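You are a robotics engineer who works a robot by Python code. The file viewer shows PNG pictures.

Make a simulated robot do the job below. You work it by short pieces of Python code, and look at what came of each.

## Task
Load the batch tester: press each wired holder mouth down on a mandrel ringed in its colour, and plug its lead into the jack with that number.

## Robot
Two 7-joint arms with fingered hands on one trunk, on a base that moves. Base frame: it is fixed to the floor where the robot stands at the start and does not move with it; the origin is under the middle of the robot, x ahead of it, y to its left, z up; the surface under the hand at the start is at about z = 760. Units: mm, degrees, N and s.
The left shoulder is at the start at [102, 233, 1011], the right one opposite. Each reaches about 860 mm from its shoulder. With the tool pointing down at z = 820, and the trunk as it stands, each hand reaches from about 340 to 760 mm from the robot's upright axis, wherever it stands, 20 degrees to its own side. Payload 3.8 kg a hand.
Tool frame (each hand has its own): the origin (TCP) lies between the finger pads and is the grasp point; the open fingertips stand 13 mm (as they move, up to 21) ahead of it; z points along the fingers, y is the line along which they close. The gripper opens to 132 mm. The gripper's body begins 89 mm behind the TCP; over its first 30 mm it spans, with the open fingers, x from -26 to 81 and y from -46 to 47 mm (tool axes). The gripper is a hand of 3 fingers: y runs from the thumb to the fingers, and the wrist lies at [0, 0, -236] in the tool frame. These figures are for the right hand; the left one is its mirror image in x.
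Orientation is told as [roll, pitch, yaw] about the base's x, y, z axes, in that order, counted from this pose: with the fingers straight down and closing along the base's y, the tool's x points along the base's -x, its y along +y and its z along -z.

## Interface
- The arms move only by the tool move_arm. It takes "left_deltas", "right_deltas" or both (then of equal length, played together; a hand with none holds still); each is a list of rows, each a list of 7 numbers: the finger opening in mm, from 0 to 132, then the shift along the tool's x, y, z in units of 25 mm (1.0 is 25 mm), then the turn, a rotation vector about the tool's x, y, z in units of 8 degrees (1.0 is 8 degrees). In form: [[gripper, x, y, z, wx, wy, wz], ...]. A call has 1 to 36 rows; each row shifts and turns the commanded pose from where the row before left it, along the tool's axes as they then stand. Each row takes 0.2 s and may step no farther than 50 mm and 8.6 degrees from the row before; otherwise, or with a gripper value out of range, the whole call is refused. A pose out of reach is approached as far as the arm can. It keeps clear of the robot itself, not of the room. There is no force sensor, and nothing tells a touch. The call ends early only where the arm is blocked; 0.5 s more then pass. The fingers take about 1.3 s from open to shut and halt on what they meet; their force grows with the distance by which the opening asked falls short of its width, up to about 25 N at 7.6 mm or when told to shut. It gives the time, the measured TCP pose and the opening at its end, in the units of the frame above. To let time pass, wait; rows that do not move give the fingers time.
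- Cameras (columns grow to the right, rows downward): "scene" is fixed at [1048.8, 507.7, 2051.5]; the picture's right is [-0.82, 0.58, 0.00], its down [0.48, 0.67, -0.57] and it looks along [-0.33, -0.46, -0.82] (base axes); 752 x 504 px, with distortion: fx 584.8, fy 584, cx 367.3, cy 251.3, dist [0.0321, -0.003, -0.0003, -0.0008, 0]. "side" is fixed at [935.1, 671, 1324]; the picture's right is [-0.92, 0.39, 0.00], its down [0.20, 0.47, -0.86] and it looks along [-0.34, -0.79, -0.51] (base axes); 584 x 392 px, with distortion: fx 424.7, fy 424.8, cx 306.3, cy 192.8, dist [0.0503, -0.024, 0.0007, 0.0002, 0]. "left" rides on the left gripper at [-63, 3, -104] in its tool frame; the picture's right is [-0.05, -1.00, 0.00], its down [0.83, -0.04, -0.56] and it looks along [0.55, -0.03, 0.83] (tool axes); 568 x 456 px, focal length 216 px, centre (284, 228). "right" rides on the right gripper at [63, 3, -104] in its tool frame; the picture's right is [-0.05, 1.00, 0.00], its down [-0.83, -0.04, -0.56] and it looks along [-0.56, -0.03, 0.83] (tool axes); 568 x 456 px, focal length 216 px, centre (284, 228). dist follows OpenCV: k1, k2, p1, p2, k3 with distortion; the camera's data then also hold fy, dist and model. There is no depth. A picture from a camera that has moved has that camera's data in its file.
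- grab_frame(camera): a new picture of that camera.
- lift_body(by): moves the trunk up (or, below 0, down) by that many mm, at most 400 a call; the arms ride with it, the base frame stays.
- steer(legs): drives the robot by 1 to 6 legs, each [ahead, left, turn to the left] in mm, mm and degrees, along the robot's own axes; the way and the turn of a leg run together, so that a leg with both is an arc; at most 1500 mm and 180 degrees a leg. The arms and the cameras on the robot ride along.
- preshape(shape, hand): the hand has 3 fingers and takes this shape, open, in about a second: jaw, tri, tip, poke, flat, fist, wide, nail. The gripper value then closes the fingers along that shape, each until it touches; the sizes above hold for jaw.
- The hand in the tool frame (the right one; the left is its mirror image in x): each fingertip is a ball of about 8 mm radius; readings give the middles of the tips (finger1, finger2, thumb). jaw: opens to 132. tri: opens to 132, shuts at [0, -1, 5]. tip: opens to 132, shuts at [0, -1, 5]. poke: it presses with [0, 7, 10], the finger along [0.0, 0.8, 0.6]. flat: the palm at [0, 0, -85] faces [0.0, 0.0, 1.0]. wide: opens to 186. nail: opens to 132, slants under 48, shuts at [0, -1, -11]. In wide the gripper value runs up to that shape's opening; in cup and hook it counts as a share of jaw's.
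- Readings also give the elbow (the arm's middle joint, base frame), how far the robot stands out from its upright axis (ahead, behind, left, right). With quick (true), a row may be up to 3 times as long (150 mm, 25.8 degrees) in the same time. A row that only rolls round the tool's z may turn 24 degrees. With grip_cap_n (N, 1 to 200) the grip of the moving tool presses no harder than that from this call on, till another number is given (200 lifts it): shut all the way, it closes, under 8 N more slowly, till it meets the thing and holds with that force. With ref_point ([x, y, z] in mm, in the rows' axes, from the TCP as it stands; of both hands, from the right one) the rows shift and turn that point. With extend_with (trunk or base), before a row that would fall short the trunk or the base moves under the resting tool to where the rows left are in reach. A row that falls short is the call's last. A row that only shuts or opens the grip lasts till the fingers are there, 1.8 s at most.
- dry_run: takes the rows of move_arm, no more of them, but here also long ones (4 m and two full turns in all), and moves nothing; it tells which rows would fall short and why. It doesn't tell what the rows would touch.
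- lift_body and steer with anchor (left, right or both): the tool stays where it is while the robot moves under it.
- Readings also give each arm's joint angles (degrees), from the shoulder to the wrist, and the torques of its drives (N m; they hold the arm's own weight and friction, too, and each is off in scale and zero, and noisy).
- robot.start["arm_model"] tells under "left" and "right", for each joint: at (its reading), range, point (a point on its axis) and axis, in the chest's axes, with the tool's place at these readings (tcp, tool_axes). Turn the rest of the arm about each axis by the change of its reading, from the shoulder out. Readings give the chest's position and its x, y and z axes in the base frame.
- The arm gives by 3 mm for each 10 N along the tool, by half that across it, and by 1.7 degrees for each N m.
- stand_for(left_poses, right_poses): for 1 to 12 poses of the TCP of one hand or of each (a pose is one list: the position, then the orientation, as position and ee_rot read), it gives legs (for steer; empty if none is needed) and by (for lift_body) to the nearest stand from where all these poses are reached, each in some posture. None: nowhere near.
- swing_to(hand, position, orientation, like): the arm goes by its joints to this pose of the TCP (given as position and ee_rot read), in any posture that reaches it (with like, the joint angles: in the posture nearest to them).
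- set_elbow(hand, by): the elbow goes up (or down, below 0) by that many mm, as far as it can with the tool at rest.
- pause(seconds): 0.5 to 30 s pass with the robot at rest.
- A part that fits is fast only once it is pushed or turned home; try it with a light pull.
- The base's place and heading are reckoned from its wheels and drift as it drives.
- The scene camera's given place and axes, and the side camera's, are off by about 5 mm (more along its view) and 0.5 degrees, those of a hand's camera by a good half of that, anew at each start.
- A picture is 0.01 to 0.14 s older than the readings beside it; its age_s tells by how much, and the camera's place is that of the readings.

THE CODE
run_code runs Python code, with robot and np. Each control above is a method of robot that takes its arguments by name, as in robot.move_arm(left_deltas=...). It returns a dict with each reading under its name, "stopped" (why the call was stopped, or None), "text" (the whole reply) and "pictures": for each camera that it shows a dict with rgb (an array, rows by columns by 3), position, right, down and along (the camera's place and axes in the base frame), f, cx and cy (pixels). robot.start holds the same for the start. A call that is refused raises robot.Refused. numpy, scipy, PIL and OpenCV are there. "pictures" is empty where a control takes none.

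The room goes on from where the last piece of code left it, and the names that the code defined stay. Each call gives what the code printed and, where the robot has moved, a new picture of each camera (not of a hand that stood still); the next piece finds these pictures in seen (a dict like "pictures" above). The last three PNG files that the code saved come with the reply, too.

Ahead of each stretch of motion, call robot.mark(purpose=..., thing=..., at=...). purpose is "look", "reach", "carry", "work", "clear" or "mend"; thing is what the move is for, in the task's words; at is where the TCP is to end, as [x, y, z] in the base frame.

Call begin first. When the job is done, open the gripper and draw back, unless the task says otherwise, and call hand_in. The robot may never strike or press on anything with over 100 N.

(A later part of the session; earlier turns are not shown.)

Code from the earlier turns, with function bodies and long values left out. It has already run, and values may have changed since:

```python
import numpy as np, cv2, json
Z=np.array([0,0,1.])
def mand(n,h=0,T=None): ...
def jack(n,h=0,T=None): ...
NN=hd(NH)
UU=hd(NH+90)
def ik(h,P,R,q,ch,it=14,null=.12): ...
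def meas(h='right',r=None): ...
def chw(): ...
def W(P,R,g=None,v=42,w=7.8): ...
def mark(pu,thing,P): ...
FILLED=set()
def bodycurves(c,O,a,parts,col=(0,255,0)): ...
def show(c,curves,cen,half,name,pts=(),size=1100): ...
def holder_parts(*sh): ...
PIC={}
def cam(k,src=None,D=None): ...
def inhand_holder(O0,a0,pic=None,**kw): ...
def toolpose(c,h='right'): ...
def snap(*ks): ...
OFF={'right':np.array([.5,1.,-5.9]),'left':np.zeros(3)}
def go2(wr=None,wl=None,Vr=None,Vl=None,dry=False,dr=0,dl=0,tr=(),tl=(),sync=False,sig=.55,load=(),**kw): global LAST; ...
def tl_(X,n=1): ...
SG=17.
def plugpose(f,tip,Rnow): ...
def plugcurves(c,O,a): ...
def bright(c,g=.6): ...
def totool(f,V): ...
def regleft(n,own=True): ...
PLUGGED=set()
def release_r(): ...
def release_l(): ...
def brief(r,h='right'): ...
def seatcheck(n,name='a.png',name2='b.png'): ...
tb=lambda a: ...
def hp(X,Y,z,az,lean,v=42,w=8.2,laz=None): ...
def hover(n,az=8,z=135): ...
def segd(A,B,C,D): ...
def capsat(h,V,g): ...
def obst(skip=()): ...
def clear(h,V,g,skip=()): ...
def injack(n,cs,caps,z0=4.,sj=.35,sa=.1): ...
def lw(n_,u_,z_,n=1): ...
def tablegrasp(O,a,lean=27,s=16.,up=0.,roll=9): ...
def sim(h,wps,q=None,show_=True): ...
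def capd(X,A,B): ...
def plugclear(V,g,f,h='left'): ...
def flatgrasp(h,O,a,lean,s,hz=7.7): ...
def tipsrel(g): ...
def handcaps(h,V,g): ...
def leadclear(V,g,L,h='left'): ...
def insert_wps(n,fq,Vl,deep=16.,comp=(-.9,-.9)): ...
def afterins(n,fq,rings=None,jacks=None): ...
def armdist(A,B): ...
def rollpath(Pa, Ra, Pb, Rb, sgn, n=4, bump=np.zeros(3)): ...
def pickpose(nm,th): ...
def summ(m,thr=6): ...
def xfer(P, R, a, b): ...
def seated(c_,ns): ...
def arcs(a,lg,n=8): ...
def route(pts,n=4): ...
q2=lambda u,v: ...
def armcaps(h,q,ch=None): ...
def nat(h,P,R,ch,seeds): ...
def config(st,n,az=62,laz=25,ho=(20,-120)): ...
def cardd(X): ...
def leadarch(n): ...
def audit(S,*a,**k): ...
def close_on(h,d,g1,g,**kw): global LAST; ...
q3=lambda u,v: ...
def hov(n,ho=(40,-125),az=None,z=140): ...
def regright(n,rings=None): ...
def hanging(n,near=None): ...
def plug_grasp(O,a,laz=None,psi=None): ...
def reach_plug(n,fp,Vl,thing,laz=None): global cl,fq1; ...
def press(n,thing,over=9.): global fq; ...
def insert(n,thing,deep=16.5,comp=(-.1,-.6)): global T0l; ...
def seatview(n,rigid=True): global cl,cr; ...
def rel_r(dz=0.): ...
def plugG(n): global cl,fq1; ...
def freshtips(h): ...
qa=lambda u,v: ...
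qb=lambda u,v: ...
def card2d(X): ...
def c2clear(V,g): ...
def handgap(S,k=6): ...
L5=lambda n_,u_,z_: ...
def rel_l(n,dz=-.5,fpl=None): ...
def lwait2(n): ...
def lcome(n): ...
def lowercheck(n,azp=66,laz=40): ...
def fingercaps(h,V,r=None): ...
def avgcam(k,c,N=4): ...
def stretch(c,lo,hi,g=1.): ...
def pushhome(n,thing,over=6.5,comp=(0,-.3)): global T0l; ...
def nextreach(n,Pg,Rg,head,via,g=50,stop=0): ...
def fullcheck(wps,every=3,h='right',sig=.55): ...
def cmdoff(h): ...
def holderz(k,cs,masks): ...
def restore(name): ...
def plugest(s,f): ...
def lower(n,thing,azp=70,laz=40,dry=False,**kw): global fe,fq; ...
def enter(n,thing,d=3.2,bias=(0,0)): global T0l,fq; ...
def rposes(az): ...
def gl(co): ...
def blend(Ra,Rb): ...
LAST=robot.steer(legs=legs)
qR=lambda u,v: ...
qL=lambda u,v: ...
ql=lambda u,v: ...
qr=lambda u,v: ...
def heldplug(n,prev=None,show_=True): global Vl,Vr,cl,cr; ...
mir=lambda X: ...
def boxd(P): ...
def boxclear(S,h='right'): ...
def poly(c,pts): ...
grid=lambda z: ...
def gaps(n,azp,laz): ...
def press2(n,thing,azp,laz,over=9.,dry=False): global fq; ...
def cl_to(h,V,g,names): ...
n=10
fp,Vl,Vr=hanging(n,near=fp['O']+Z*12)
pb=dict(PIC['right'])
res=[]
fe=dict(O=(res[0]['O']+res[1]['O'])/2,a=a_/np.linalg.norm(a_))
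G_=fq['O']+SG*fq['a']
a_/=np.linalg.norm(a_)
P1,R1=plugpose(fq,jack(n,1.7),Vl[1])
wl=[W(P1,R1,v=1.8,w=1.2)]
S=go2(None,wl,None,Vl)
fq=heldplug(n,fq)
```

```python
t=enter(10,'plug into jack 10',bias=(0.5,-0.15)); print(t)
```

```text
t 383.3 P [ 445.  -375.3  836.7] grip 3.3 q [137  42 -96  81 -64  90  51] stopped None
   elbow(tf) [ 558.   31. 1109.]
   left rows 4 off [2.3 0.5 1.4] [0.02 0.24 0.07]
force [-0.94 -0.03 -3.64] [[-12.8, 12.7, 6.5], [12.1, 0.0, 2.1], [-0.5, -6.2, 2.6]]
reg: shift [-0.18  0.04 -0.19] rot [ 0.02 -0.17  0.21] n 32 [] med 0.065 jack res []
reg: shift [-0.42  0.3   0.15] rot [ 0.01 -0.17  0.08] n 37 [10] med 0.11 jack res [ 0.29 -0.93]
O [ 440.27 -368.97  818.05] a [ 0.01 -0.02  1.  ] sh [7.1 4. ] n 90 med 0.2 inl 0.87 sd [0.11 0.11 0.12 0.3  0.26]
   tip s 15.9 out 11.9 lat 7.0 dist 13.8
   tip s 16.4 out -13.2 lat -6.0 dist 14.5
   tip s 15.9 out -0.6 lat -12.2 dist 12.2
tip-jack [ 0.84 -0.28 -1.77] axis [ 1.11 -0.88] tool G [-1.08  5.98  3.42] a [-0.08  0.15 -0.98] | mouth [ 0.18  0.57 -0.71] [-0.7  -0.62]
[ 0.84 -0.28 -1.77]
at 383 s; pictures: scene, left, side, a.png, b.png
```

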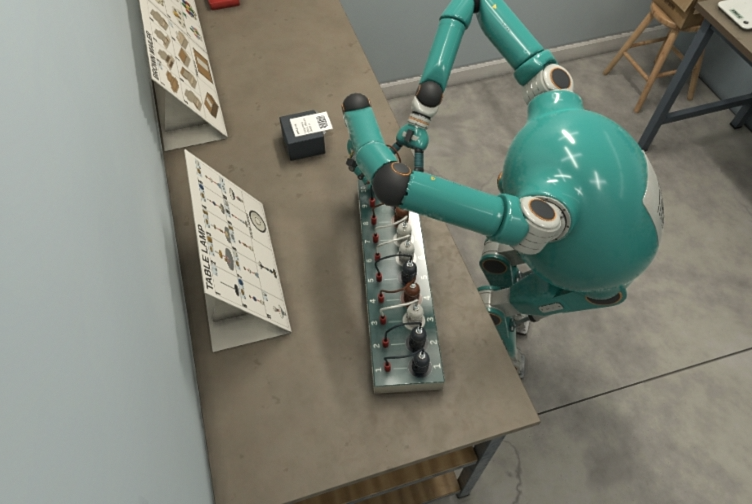

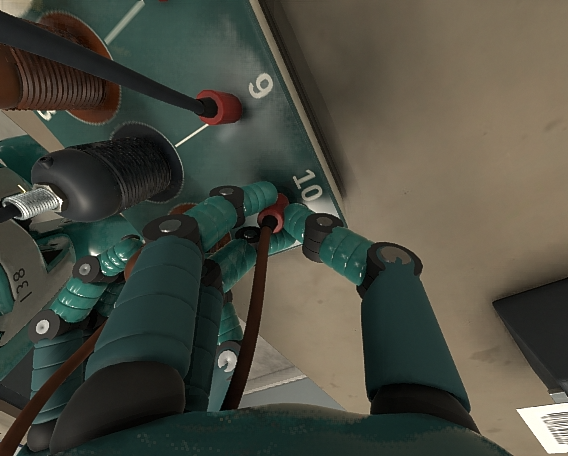

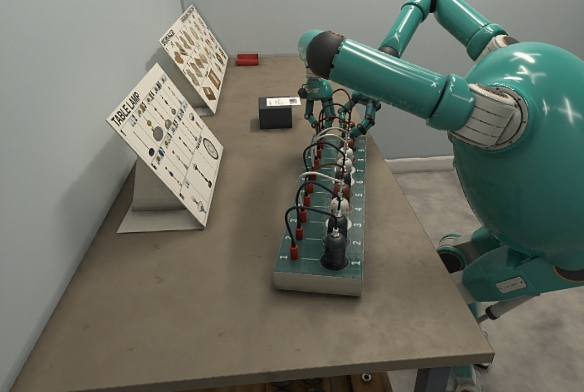

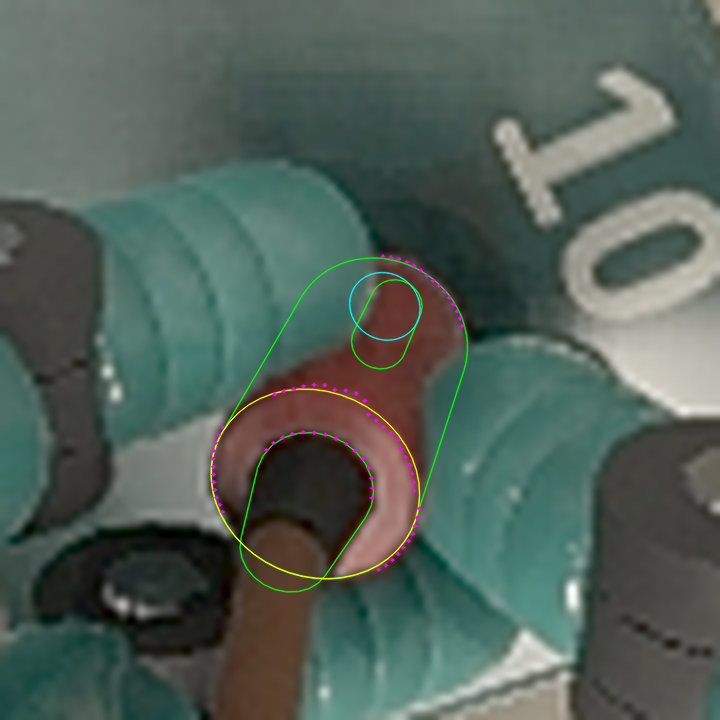

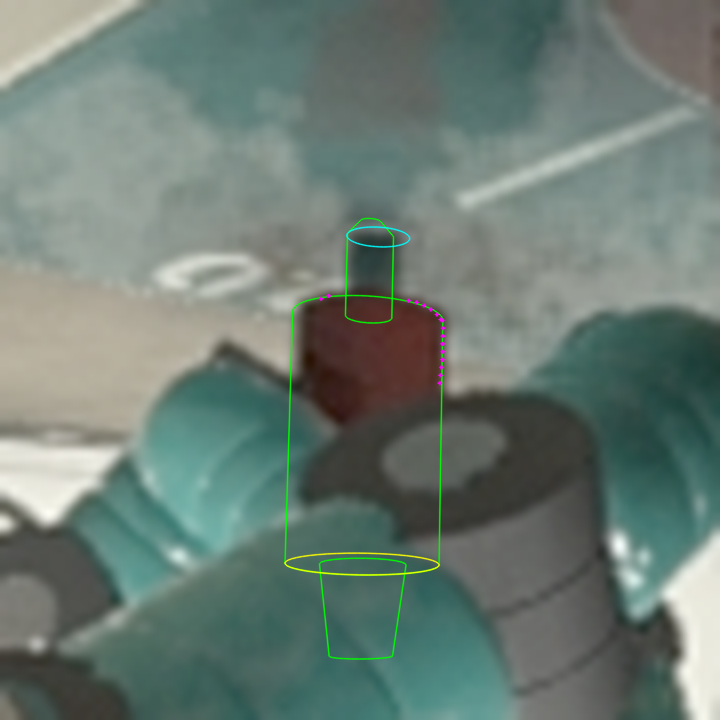

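```python
f=pushhome(10,'plug into jack 10',comp=(0.1,-0.15))
```

```text
t 384.6 P [ 442.9 -376.   828.4] grip 2.4 q [137  43 -96  83 -66  88  52] stopped None
   elbow(tf) [ 559.   33. 1106.]
   left rows 6 off [-1.3 -1.8  6.3] [ 0.32 -0.14  0.01]
force [ -2.36   0.94 -11.82] [[-12.7, 12.7, 5.7], [11.9, -1.0, 1.3], [0.1, -4.8, 1.0]]
reg: shift [ 0.21  0.3  -0.05] rot [-0.02 -0.15  0.19] n 30 [] med 0.07 jack res []
rigid tip [  1.31  -0.02 -10.41] [ 0.01 -0.21]
reg: shift [-0.71  0.26  0.33] rot [ 0.01 -0.12  0.11] n 38 [] med 0.07 jack res []
O [ 439.97 -368.53  810.47] a [-0.    0.03  1.  ] sh [7.1 4. ] n 86 med 0.25 inl 0.97 sd [0.1  0.12 0.15 0.33 0.26]
  front [ 0.56 -0.21  0.64] rim [ 0.12  0.49 25.83] axis [-0.99  1.58]
at 385 s; pictures: scene, left, side, a.png, b.png
```

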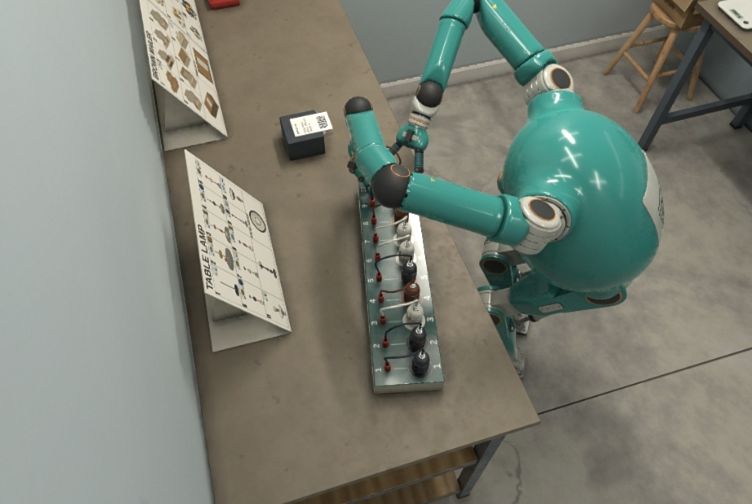

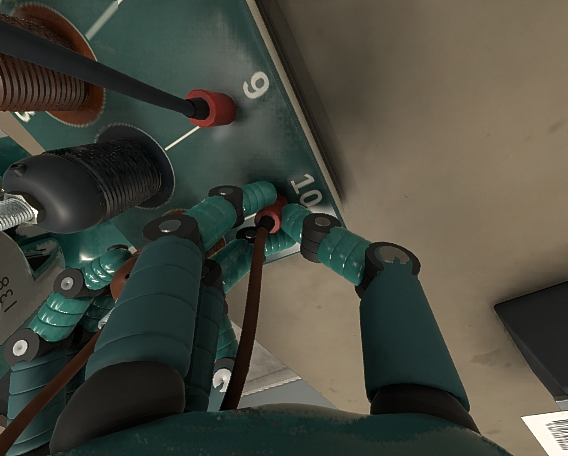

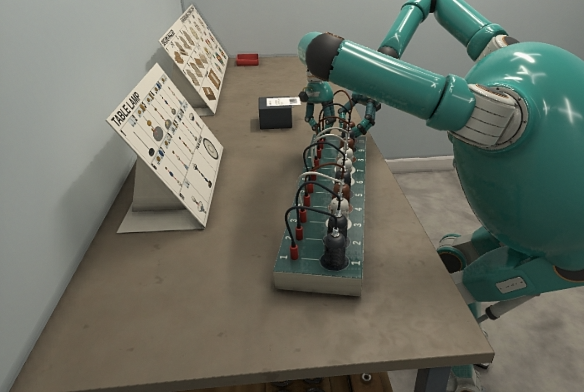

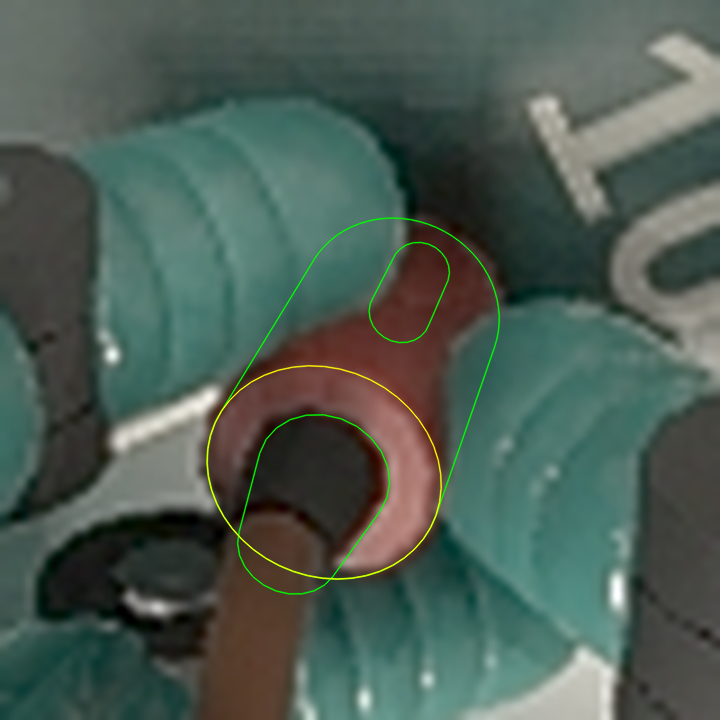

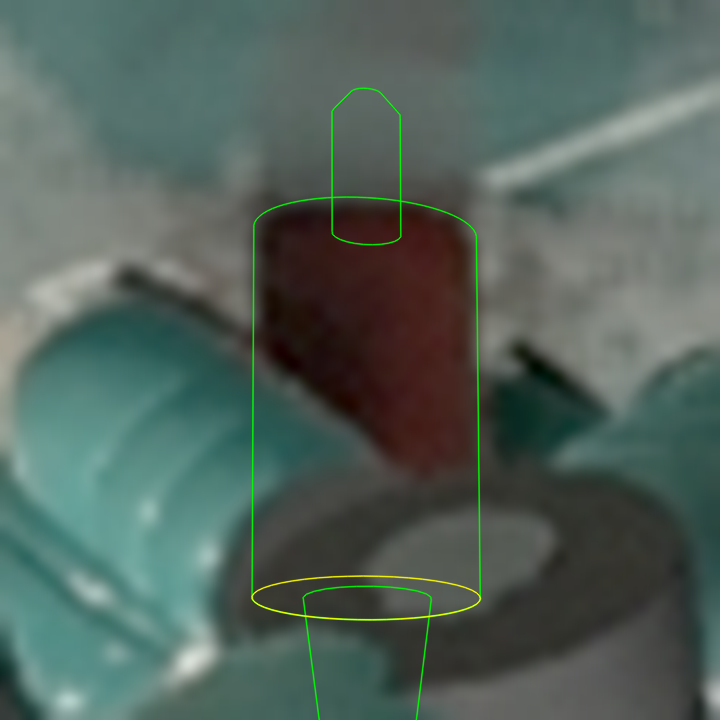

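```python
PLUGGED.add(10)
for h in ('right','left'): OFF[h]=cmdoff(h); print(h,OFF[h])
Pr,Rr=meas(); Pl,Rl=meas('left')
wr=rel_r(-.5)+[W(Pr-Rr[:,2]*95+Z*42-UU*15,Rr,52,v=24)]
wl=rel_l(10); bl=blend(Rl,wl[4]['R']); c_=Rl[:,1]*5.; c_[2]=0
wl[1]=W(Pl+c_*.3,Rl,26,v=10); wl[2]=W(Pl+Z*3+c_,bl(.08),33,v=2.2,w=2); wl[3]=W(mand(10,50)+NN*92+UU*17,bl(.6),33,v=18,w=4)
S=go2(wr,wl,dry=True); audit(S,every=2,skip=(10,)); print(handgap(S,8))
for i in range(11):
    P,R,g=S['left'][i]; print(i,np.round(tl_(P,10),1),round(g,1),cl_to('left',(P,R),max(g,4),('P10','S10','H10','N10','P9','S9','H9')),clear('left',(P,R),max(g,4),())[2],'|',np.round(tl_(S['right'][i][0],10)),round(S['right'][i][2]))
```

```text
right [-0.18 -1.22 -7.82]
left [-0.56  0.67 -7.82]
13 rows ['every row is in reach']
0 arms 7  | r [ 458 -204  838] q[ 144   69 -115  131 -104   16  119] card 365 lead 42 e 0 | l [ 535 -224  823] q[136  42 -96  83 -66  88  53] card 272 lead 21 e 0
2 arms 8  | r [ 457 -204  846] q[ 144   70 -113  131 -100   18  116] card 361 lead 40 e 0 | l [ 535 -224  828] q[137  43 -96  83 -66  88  53] card 274 lead 20 e 0
4 arms 26  | r [ 440 -220  877] q[ 147   76 -111  133  -84   21  101] card 383 lead 52 e 0 | l [ 533 -221  832] q[137  44 -95  85 -66  88  52] card 277 lead 17 e 0
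6 arms 63  | r [ 422 -242  914] q[ 147   85 -105  134  -70   29   88] card 412 lead 82 e 0 | l [ 543 -213  847] q[136  50 -93  88 -65  86  47] card 273 lead 3 e 0
8 arms 106  | r [ 407 -262  946] q[147  91 -99 133 -60  37  81] card 437 lead 115 e 0 | l [ 556 -206  876] q[136  55 -89  89 -64  85  39] card 272 lead -12 e 0
10 arms 118  | r [ 405 -265  951] q[145  92 -96 133 -60  38  80] card 441 lead 120 e 0 | l [ 571 -210  927] q[138  57 -85  84 -60  88  31] card 281 lead 5 e 0
12 arms 123  | r [ 405 -265  951] q[144  92 -94 133 -60  39  81] card 441 lead 120 e 0 | l [ 578 -217  955] q[140  55 -84  78 -59  92  29] card 289 lead 29 e 0
{'right card': 362, 'right leads': 40, 'right -err': 0, 'left card': 271, 'left leads': -12, 'left -err': 0, 'arms': 8}
[np.float64(11.1), np.float64(11.4), np.float64(7.3), np.float64(14.8), np.float64(29.6), np.float64(50.1), np.float64(76.2), np.float64(103.1)]
0 [80.2 -4.9 12.7] 0.0 {'H9': (43, 7), 'H10': (17, 3), 'N10': (28, 3), 'P9': (25, 5), 'S9': (28, 5), 'P10': (-5, 4), 'S10': (2, 4)} -1.6 | [ 0. -2. 28.] 20
1 [80.4 -4.9 17. ] 2.6 {'H9': (44, 7), 'H10': (19, 3), 'N10': (28, 3), 'P9': (26, 5), 'S9': (28, 5), 'P10': (-5, 4), 'S10': (1, 4)} 2.6 | [-0. -2. 32.] 22
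2 [79.6 -4.5 18.6] 22.0 {'H9': (40, 5), 'H10': (15, 1), 'N10': (24, 3), 'P9': (26, 5), 'S9': (26, 5), 'P10': (1, 0), 'S10': (6, 4)} 2.9 | [-1. -3. 36.] 40
3 [78.4 -3.7 19.7] 28.6 {'H9': (36, 5), 'H10': (12, 1), 'N10': (21, 3), 'P9': (25, 4), 'S9': (26, 5), 'P10': (4, 4), 'S10': (9, 4)} 3.5 | [ -6. -10.  48.] 47
4 [77.6 -2.4 21.8] 31.8 {'H9': (34, 5), 'H10': (11, 1), 'N10': (21, 3), 'P9': (24, 4), 'S9': (24, 5), 'P10': (7, 0), 'S10': (11, 4)} 5.5 | [-13. -22.  68.] 47
5 [80.   1.7 27.9] 33.0 {'H9': (34, 5), 'H10': (14, 1), 'N10': (26, 3), 'P9': (19, 4), 'S9': (20, 5), 'P10': (6, 0), 'S10': (10, 0)} 11.9 | [-20. -34.  87.] 48
6 [84.9  8.  36.9] 33.0 {'H9': (34, 1), 'H10': (24, 1), 'N10': (35, 1), 'P9': (14, 4), 'S9': (14, 4), 'P10': (9, 0), 'S10': (9, 0)} 21.5 | [-26. -47. 105.] 50
7 [90.2 14.  47.6] 33.0 {'H9': (37, 1), 'H10': (35, 1), 'N10': (44, 1), 'P9': (15, 4), 'S9': (11, 4), 'P10': (17, 0), 'S10': (13, 0)} 32.9 | [-32. -60. 122.] 51
8 [96.6 17.6 66.3] 32.7 {'H9': (48, 1), 'H10': (49, 0), 'N10': (55, 1), 'P9': (29, 4), 'S9': (22, 4), 'P10': (33, 0), 'S10': (27, 0)} 52.4 | [-36. -71. 136.] 52
9 [104.1  18.9  91.5] 32.2 {'H9': (68, 0), 'H10': (66, 0), 'N10': (69, 0), 'P9': (52, 4), 'S9': (44, 4), 'P10': (57, 0), 'S10': (49, 0)} 76.3 | [-38. -74. 141.] 52
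10 [111.6  17.2 117.1] 32.0 {'H9': (88, 0), 'H10': (85, 0), 'N10': (84, 0), 'P9': (78, 4), 'S9': (70, 4), 'P10': (81, 0), 'S10': (73, 0)} 101.2 | [-38. -74. 141.] 52
at 385 s; pictures: scene, side
```

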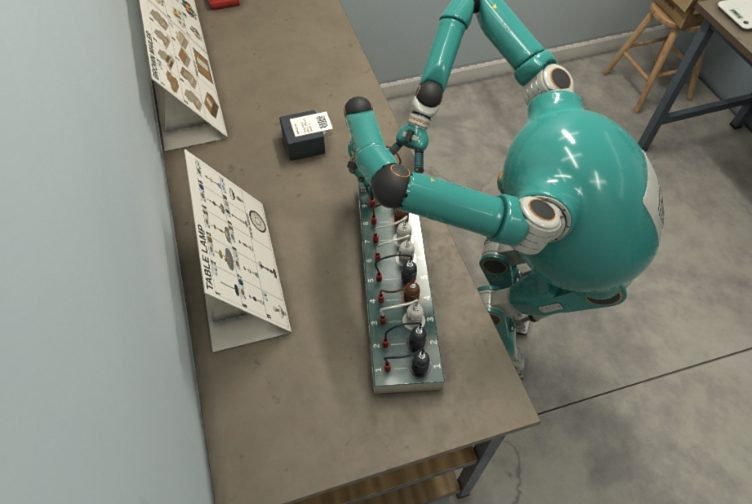

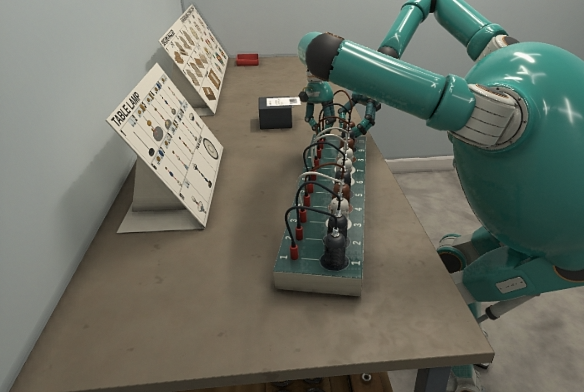

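```python
def leadgap(S,k):
    Ls=leadarch(k); ch=chw(); q=np.array(LAST['left_joint angles']); out=[]
    for s in S['left']:
        q=ik('left',s[0],s[1],q,ch,8,.05)[0]; cs=capsat('left',s[:2],max(s[2],10))+armcaps('left',q,ch)
        out.append(min((round(capd(Ls,A,B)-r-2.5),i) for i,(A,B,r) in enumerate(cs)))
    return out
print(leadgap(S,9)); print(np.round([tl_(p,9) for p in leadarch(9)[::3]]).astype(int).tolist())
Rw=wl[4]['R']
wl[3]=W(mand(10,50)+NN*93+UU*12,bl(.75),33,v=18,w=4); wl[4]=W(mand(10,103)+NN*113+UU*12,Rw,32,v=28); wl[5]=W(mand(10,145)+NN*126+UU*6,Rw,32,v=28)
S=go2(wr,wl,dry=True); print(leadgap(S,9)); print(leadgap(S,10))
for i in range(3,10):
    P,R,g=S['left'][i]; print(i,np.round(tl_(P,10),1),round(g,1),cl_to('left',(P,R),max(g,4),('P10','S10','H10','P9','S9')),'lead at tip height in tool',np.round(R.T@(jack(10,tl_(P,10)[2]-5)-P)))
cr=cam('right'); cl=cam('left')
show(bright(cr,.7),[(leadarch(9),(0,255,0))],mand(9,90)+NN*40,100,'a.png',size=800); show(bright(cl,.7),[(leadarch(9),(0,255,0))],jack(9,30),220,'b.png',size=880)
```

```text
[(21, 16), (22, 16), (21, 16), (20, 16), (18, 16), (12, 16), (4, 16), (-4, 16), (-12, 7), (-8, 5), (5, 5), (23, 5), (29, 5)]
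[[0, 0, 73], [3, 0, 99], [19, 0, 119], [41, 0, 136], [66, 0, 134], [82, 0, 115], [83, 0, 87], [78, 0, 58], [76, 0, 36]]
14 rows ['every row is in reach']
[(21, 16), (22, 16), (21, 16), (20, 16), (18, 16), (14, 16), (8, 16), (3, 16), (-3, 7), (-10, 7), (0, 5), (13, 5), (29, 5), (35, 5)]
[(-37, 16), (-37, 16), (-38, 16), (-40, 16), (-42, 16), (-45, 16), (-45, 16), (-39, 16), (-32, 16), (-23, 16), (-8, 16), (9, 0), (16, 0), (21, 0)]
3 [78.5 -3.7 19.7] 28.5 {'H10': (12, 1), 'P9': (25, 4), 'S9': (26, 5), 'P10': (4, 4), 'S10': (9, 4)} lead at tip height in tool [-0.  5.  6.]
4 [77.6 -2.7 21.5] 31.7 {'H10': (11, 1), 'P9': (24, 4), 'S9': (25, 5), 'P10': (7, 0), 'S10': (11, 4)} lead at tip height in tool [-0.  4.  6.]
5 [79.3 -0.2 26.2] 33.0 {'H10': (13, 1), 'P9': (21, 4), 'S9': (22, 5), 'P10': (6, 0), 'S10': (10, 0)} lead at tip height in tool [3. 4. 6.]
6 [83.3  3.4 33.2] 33.0 {'H10': (20, 1), 'P9': (17, 4), 'S9': (18, 4), 'P10': (6, 0), 'S10': (7, 0)} lead at tip height in tool [8. 5. 6.]
7 [87.5  7.1 40.4] 33.0 {'H10': (28, 1), 'P9': (16, 4), 'S9': (15, 4), 'P10': (9, 0), 'S10': (7, 0)} lead at tip height in tool [13.  6.  7.]
8 [92.1 10.4 49.4] 33.0 {'H10': (37, 1), 'P9': (18, 4), 'S9': (15, 4), 'P10': (16, 0), 'S10': (11, 0)} lead at tip height in tool [19.  7.  8.]
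9 [99.5 11.9 67.4] 32.7 {'H10': (50, 0), 'P9': (32, 4), 'S9': (26, 4), 'P10': (32, 0), 'S10': (24, 0)} lead at tip height in tool [25. 11.  9.]
at 385 s; pictures: scene, side, a.png, b.png
```

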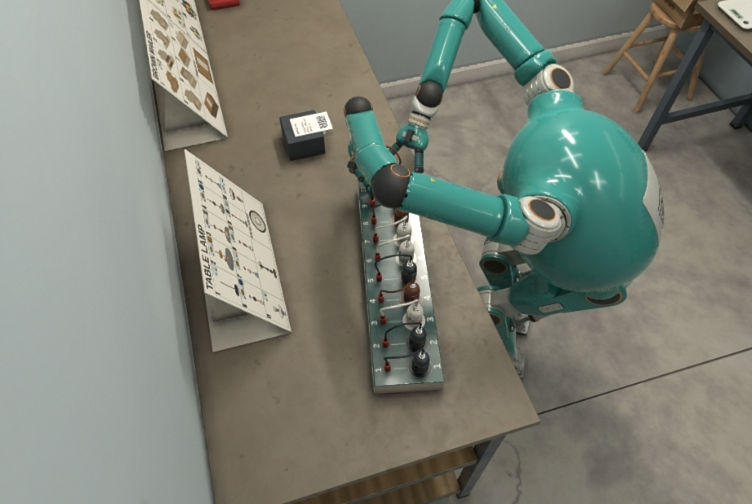

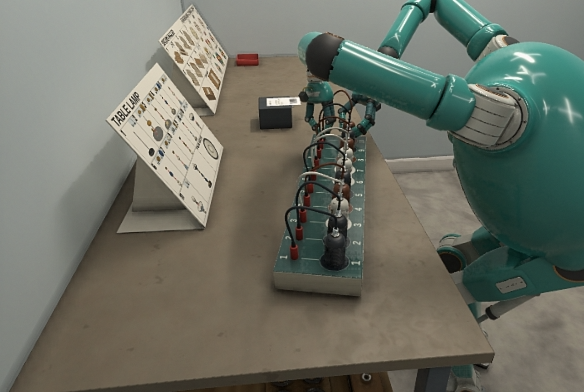

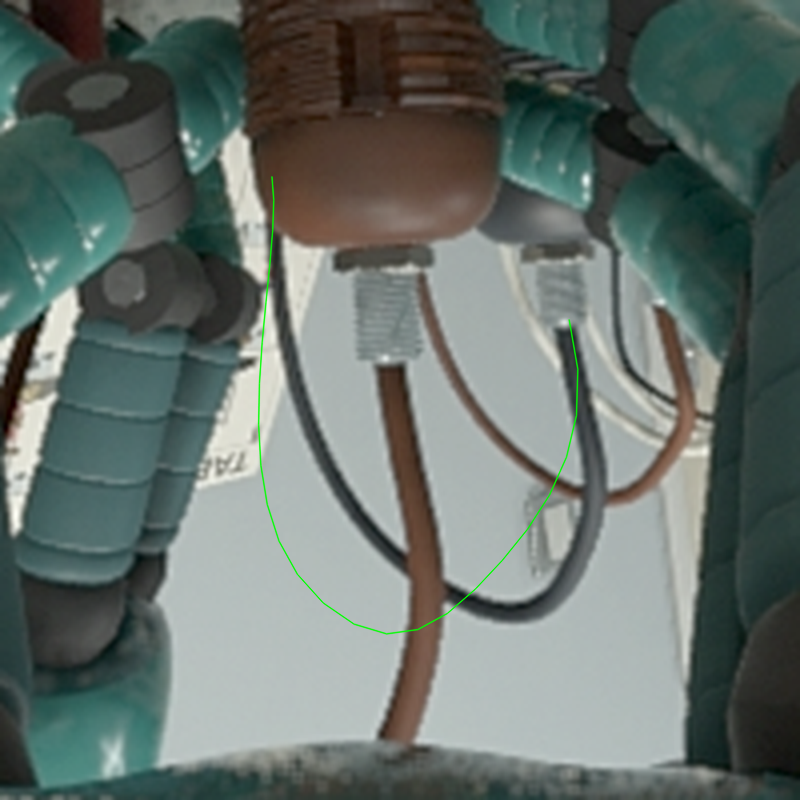

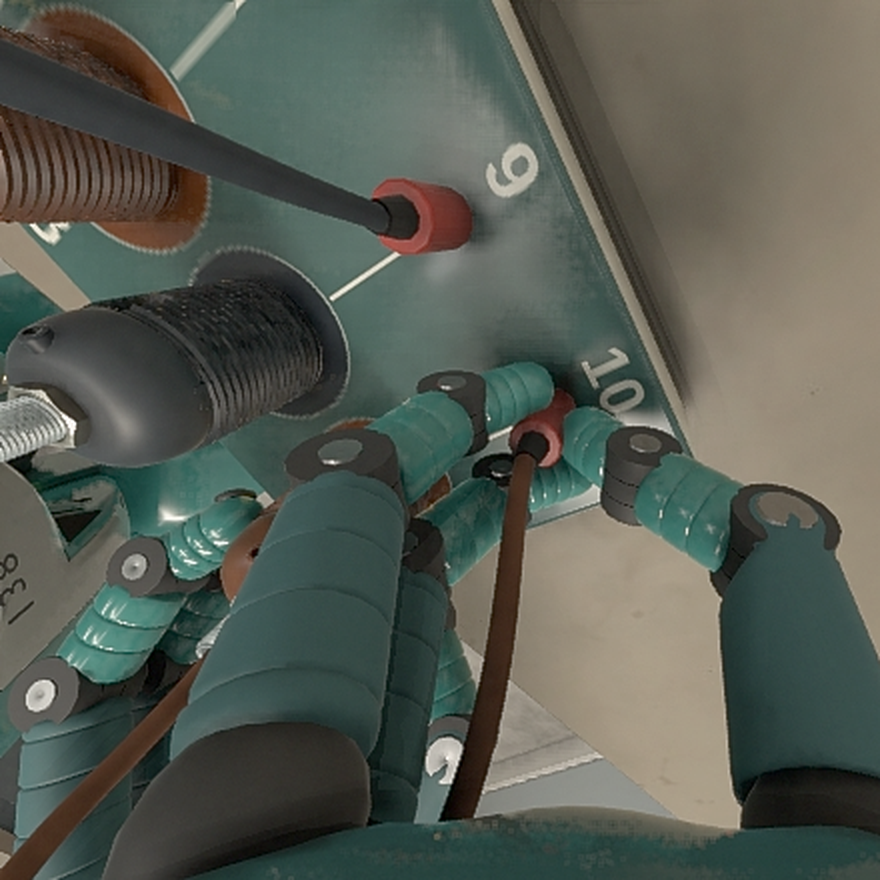

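```python
wl[3]=W(mand(10,50)+NN*92+UU*16,bl(.6),33,v=18,w=4); wl[4]=W(mand(10,105)+NN*109+UU*17,Rw,32,v=28); wl[5]=W(mand(10,145)+NN*121+UU*10,Rw,32,v=28)
S=go2(wr,wl,dry=True)
if S['ok']:
    mark('clear','brown holder and its plug',wl[-1]['P']); S=go2(wr,wl)
    snap(); cl=regleft(10); cr=regright(10); caps=fingercaps('left',toolpose(cl,'left'))+fingercaps('right',toolpose(cr))+[(mand(k,12),mand(k,45),19.5) for k in FILLED]
    for k in (8,9,10): print(k); injack(k,[cl,cr],caps,z0=1.)
    cur=lambda c:sum([plugcurves(c,jack(k),Z)+bodycurves(c,mand(k),Z,holder_parts()) for k in (7,8,9,10)],[])
    show(bright(cl,.7),cur(cl),jack(10,10),90,'a.png',size=900); show(bright(cr,.7),cur(cr),mand(10,20)+NN*30,100,'b.png',size=1000)
```

```text
13 rows ['every row is in reach']
t 387.7 P [ 308.9 -373.7  951.9] grip 51.9 q [ 151   90 -101  132  -58   38   80] stopped None
   elbow(tf) [  29. -541. 1139.]
   right rows 13 off [3.4 1.5 1. ] [0.06 0.9  0.23]
t 387.7 P [ 484.9 -382.1  953.8] grip 32.6 q [141  55 -86  78 -58  92  29] stopped None
   elbow(tf) [ 569.  100. 1136.]
   left rows 13 off [-0.3  1.3 -1. ] [-0.19 -0.05  0.17]
reg: shift [ 0.92 -0.11 -1.41] rot [-0.31 -0.17  0.  ] n 39 [] med 0.075 jack res []
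reg: shift [0.23 0.1  0.45] rot [ 0.03 -0.09  0.1 ] n 45 [] med 0.08 jack res []
8
O [ 500.98 -265.23  811.55] a [0.02 0.03 1.  ] sh [7.1 4. ] n 102 med 0.12 inl 0.99 sd [0.1  0.13 0.3  0.28 0.4 ]
  front [ 0.56 -0.25  1.72] rim [ 0.69  0.55 26.91] axis [0.29 1.82]
9
O [ 470.34 -316.68  811.32] a [ 0.01 -0.01  1.  ] sh [7.1 4. ] n 96 med 0.13 inl 1.0 sd [0.16 0.1  0.33 0.34 0.55]
  front [ 0.34 -0.12  1.5 ] rim [ 0.62 -0.18 26.7 ] axis [ 0.63 -0.14]
10
O [ 439.4  -368.16  811.1 ] a [-0.  0.  1.] sh [7.1 4. ] n 96 med 0.16 inl 1.0 sd [0.24 0.12 0.26 0.72 0.91]
  front [-0.12 -0.18  1.28] rim [-0.21 -0.22 26.48] axis [-0.19 -0.1 ]
at 388 s; pictures: scene, right, left, side, a.png, b.png
```

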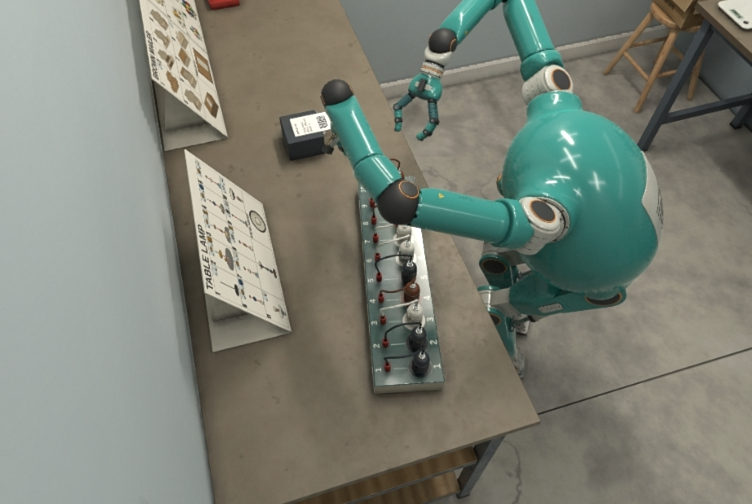

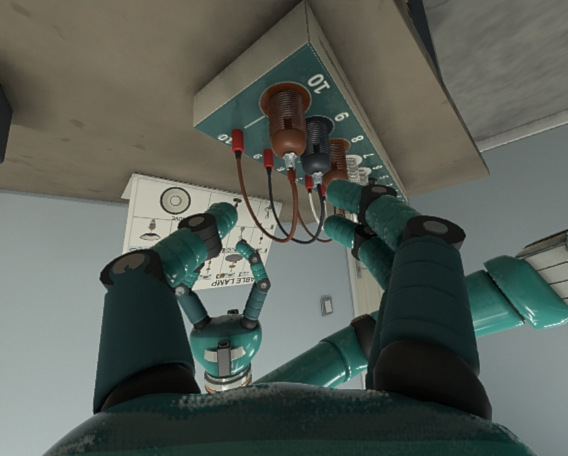

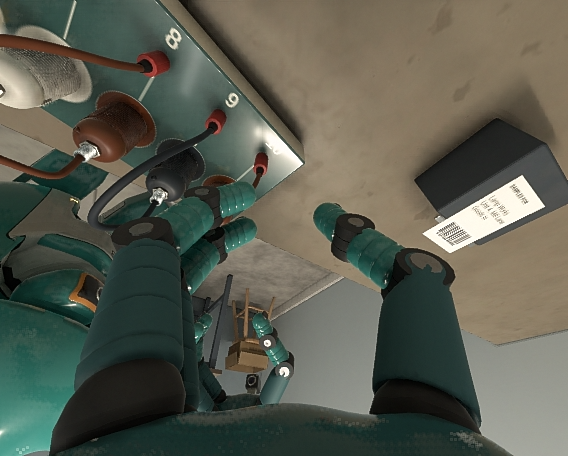

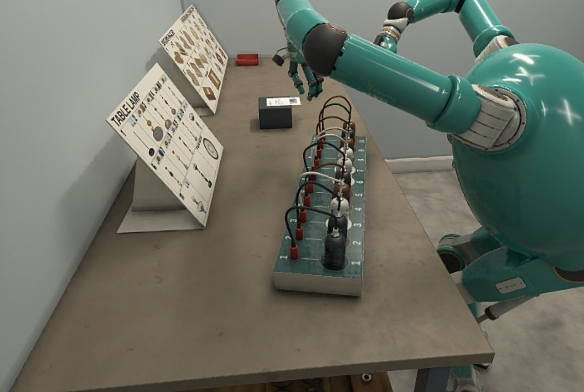

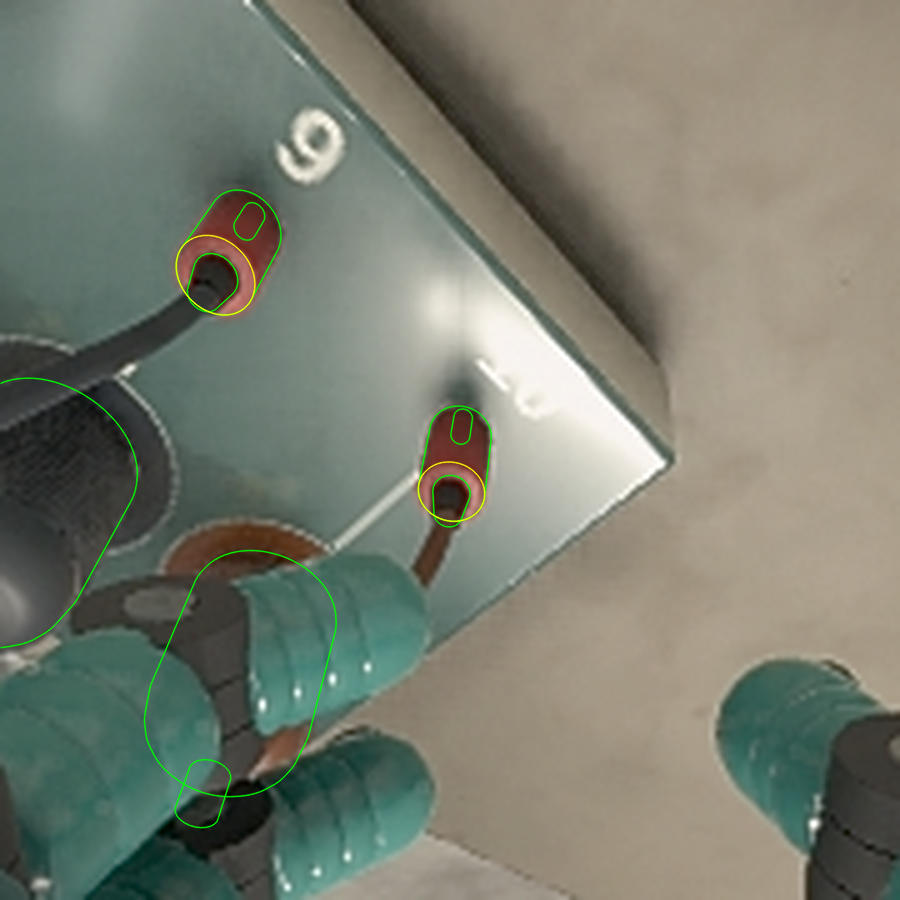

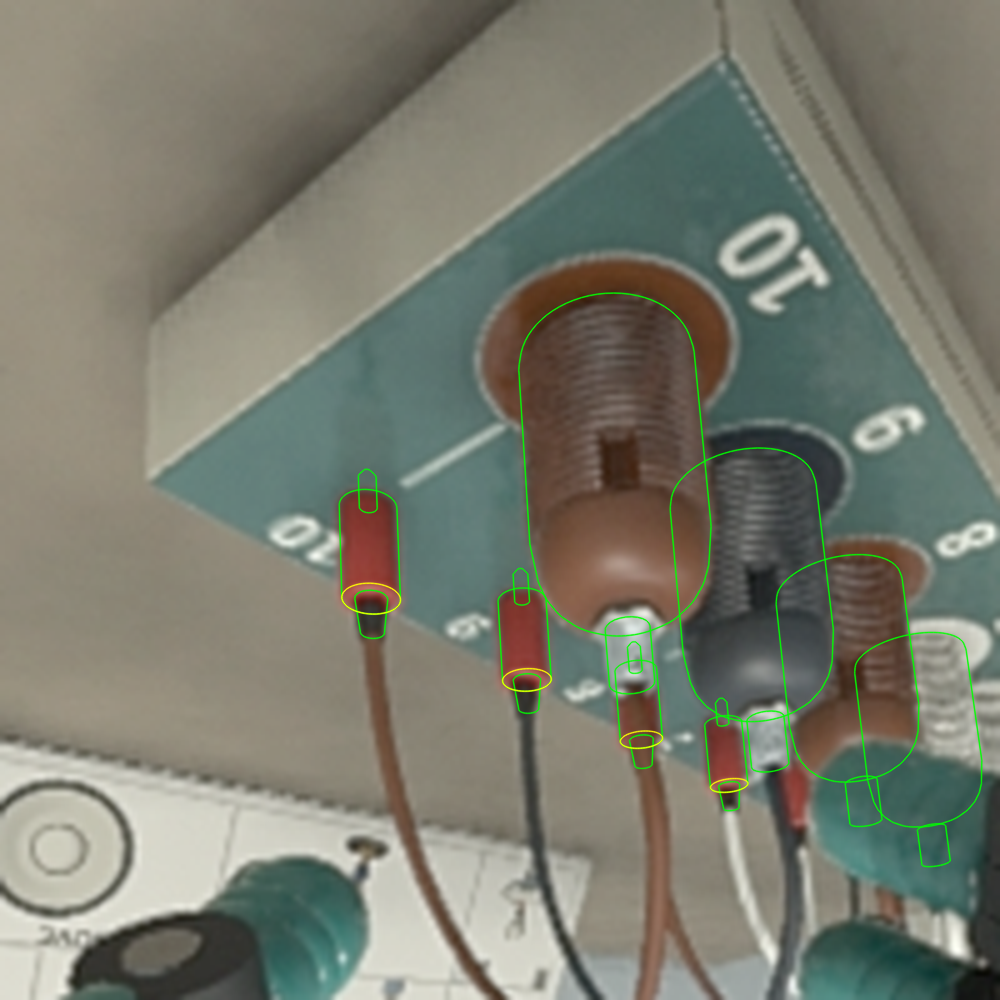

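```python
snap(); cd=avgcam('side',cam('side'),6); cs=avgcam('scene',cam('scene'),6)
show(bright(cd,.75),seated(cd,range(1,6)),mand(2,30)+NN*35,(50,55),'a.png',size=1100)
show(bright(cd,.75),sum([plugcurves(cd,jack(k),Z) for k in range(1,11)],[]),mand(6,40)+NN*35,(40,55),'b.png',size=1100)
show(bright(cs,.75),seated(cs,range(1,9)),mand(4,20)+NN*35,(55,100),'c.png',size=1200)
```

```text
at 388 s; pictures: a.png, b.png, c.png
```

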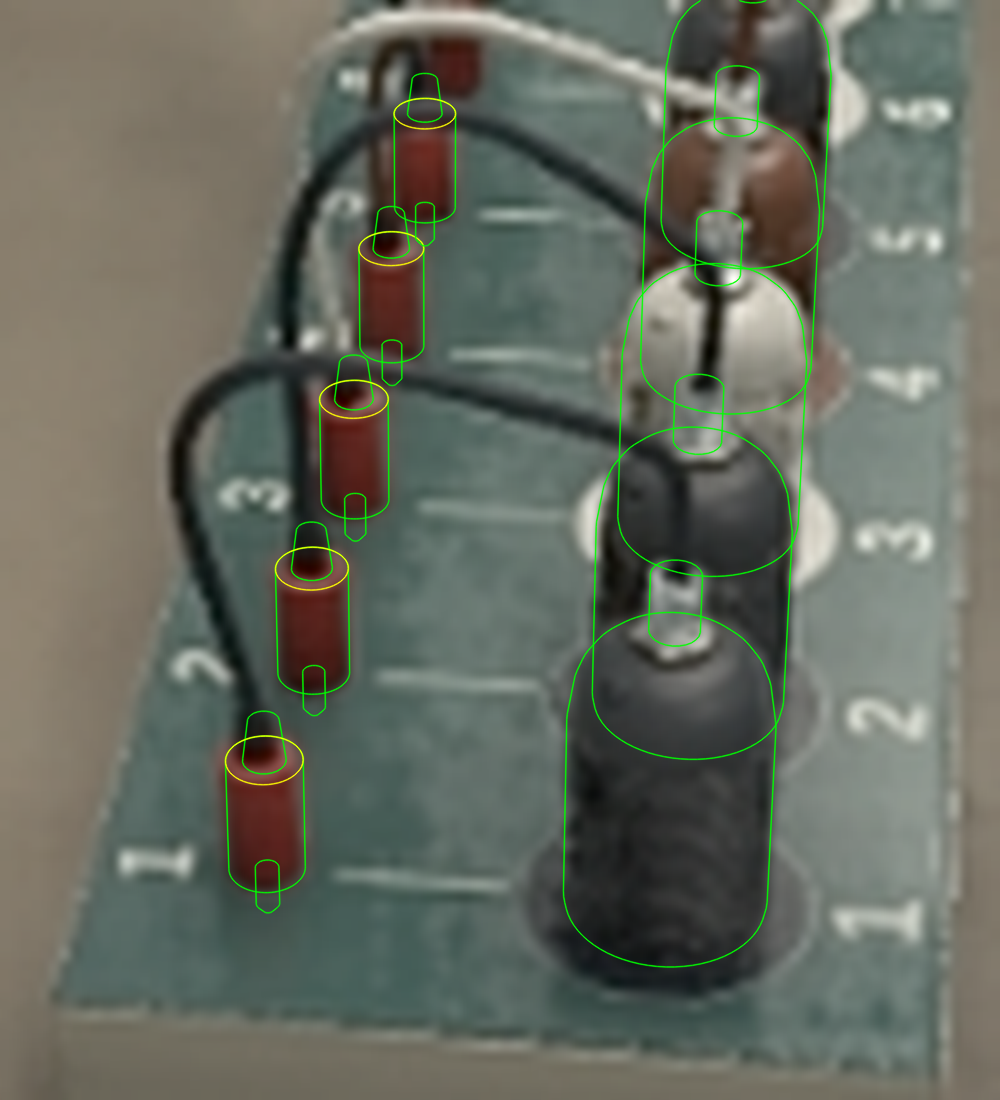

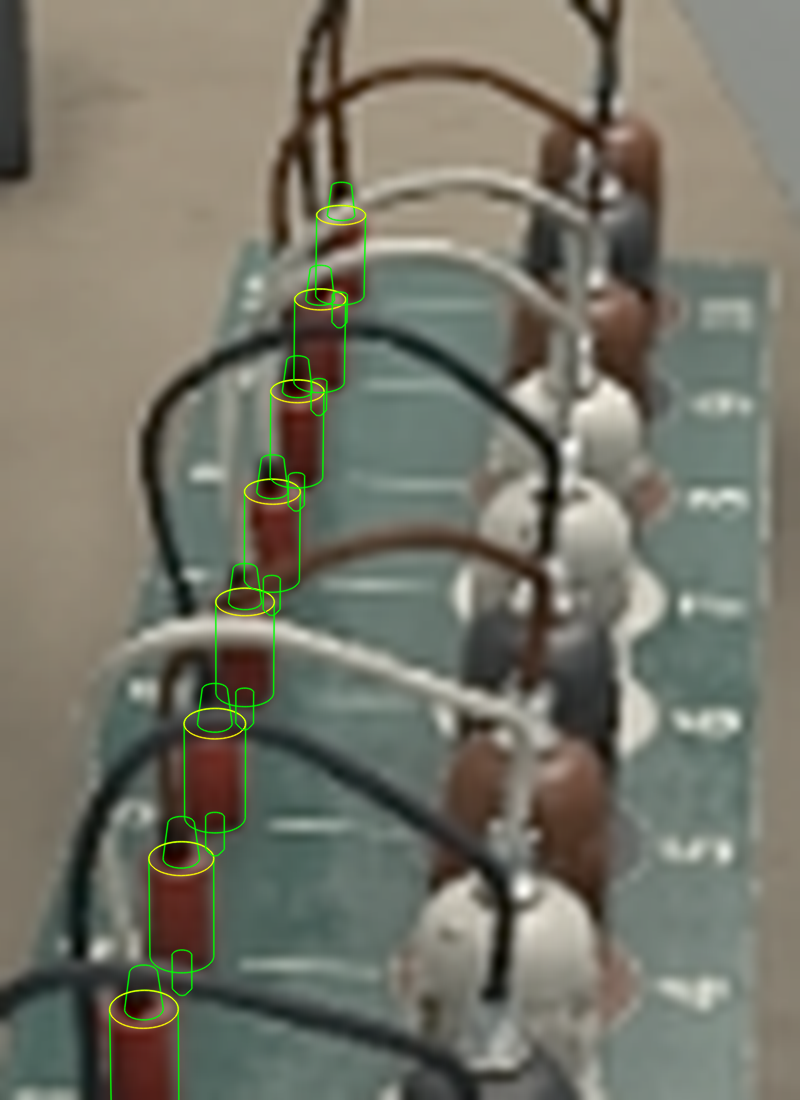

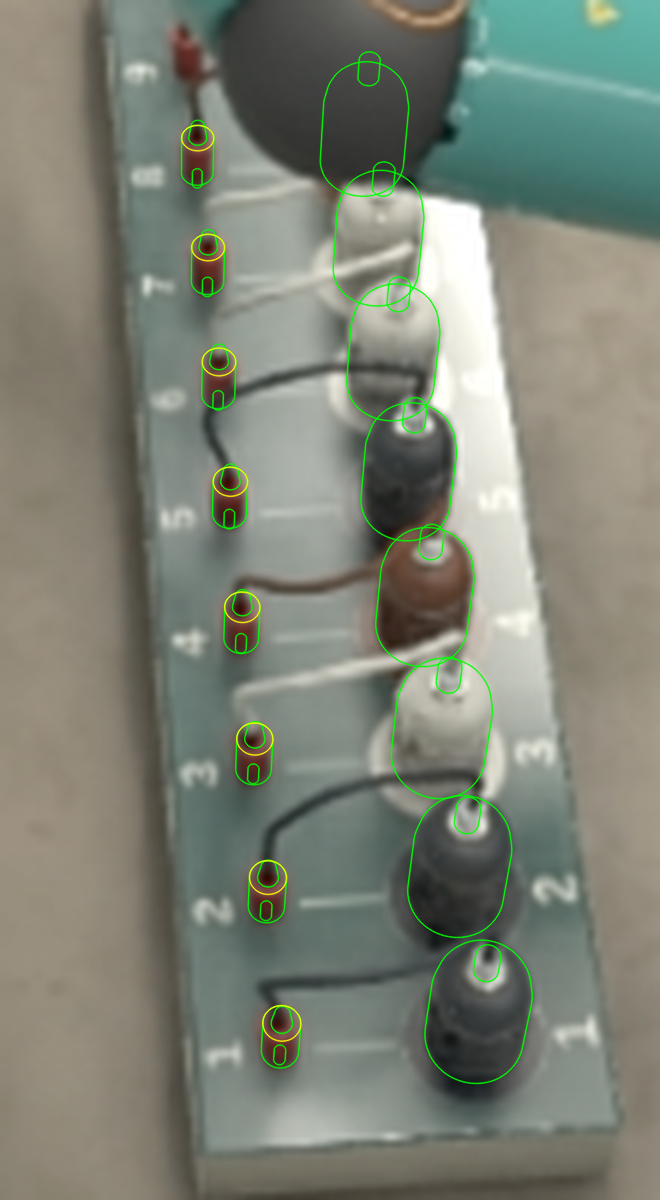

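```python
cd=avgcam('side',cam('side'),10); cs=avgcam('scene',cam('scene'),10)
caps=[(mand(k,12),mand(k,45),19.5) for k in FILLED]
for k in range(1,8):
    print(k)
    try: injack(k,[cd,cs],caps,z0=1.)
    except Exception as e: print(e)
show(bright(cd,.75),[],jack(2,25)+UU*-25,(26,38),'a.png',size=1216)
show(bright(cd,.75),sum([plugcurves(cd,jack(k),Z) for k in range(1,6)],[]),jack(2,25)+UU*-25,(26,38),'b.png',size=1216)
```

```text
1
O [714.21  96.83 811.94] a [ 0.04 -0.03  1.  ] sh [7.1 4. ] n 39 med 0.1 inl 1.0 sd [0.24 0.34 0.93 4.27 1.12]
  front [ 0.05 -0.09  2.12] rim [ 1.36 -0.06 27.28] axis [2.97 0.06]
2
O [683.6  45.3 813. ] a [0.01 0.01 1.  ] sh [7.1 4. ] n 36 med 0.14 inl 1.0 sd [0.26 0.36 1.21 4.4  1.18]
  front [-0.1  -0.02  3.17] rim [ 0.1   0.23 28.37] axis [0.45 0.57]
3
O [653.28  -6.54 813.61] a [ 0.04 -0.02  1.  ] sh [7.1 4. ] n 37 med 0.25 inl 0.97 sd [0.3  0.42 1.45 4.97 1.46]
  front [ 0.15 -0.07  3.78] rim [ 1.38 -0.05 28.95] axis [2.79 0.04]
4
O [622.71 -58.13 816.48] a [ 0.03 -0.02  1.  ] sh [7.1 4. ] n 34 med 0.16 inl 0.97 sd [0.35 0.57 1.66 4.85 1.19]
  front [ 0.06 -0.03  6.65] rim [ 0.98  0.03 31.84] axis [2.08 0.15]
5
O [ 592.29 -109.98  815.11] a [ 0.01 -0.03  1.  ] sh [7.1 4. ] n 29 med 0.18 inl 1.0 sd [0.33 0.49 2.85 4.96 1.56]
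  front [ 0.23 -0.14  5.28] rim [ 0.84 -0.68 30.47] axis [ 1.37 -1.23]
6
O [ 561.52 -161.55  813.12] a [-0.02 -0.03  1.  ] sh [7.1 4. ] n 28 med 0.2 inl 0.93 sd [0.31 0.4  1.93 5.1  1.44]
  front [-0.04 -0.19  3.29] rim [-0.09 -1.09 28.47] axis [-0.1  -2.04]
7
O [ 531.06 -212.81  817.36] a [0.   0.03 1.  ] sh [7.1 4. ] n 28 med 0.11 inl 0.93 sd [0.39 0.63 2.76 4.75 1.39]
  front [-0.2   0.19  7.53] rim [-0.49  0.76 32.73] axis [-0.67  1.3 ]
at 388 s; pictures: a.png, b.png
```

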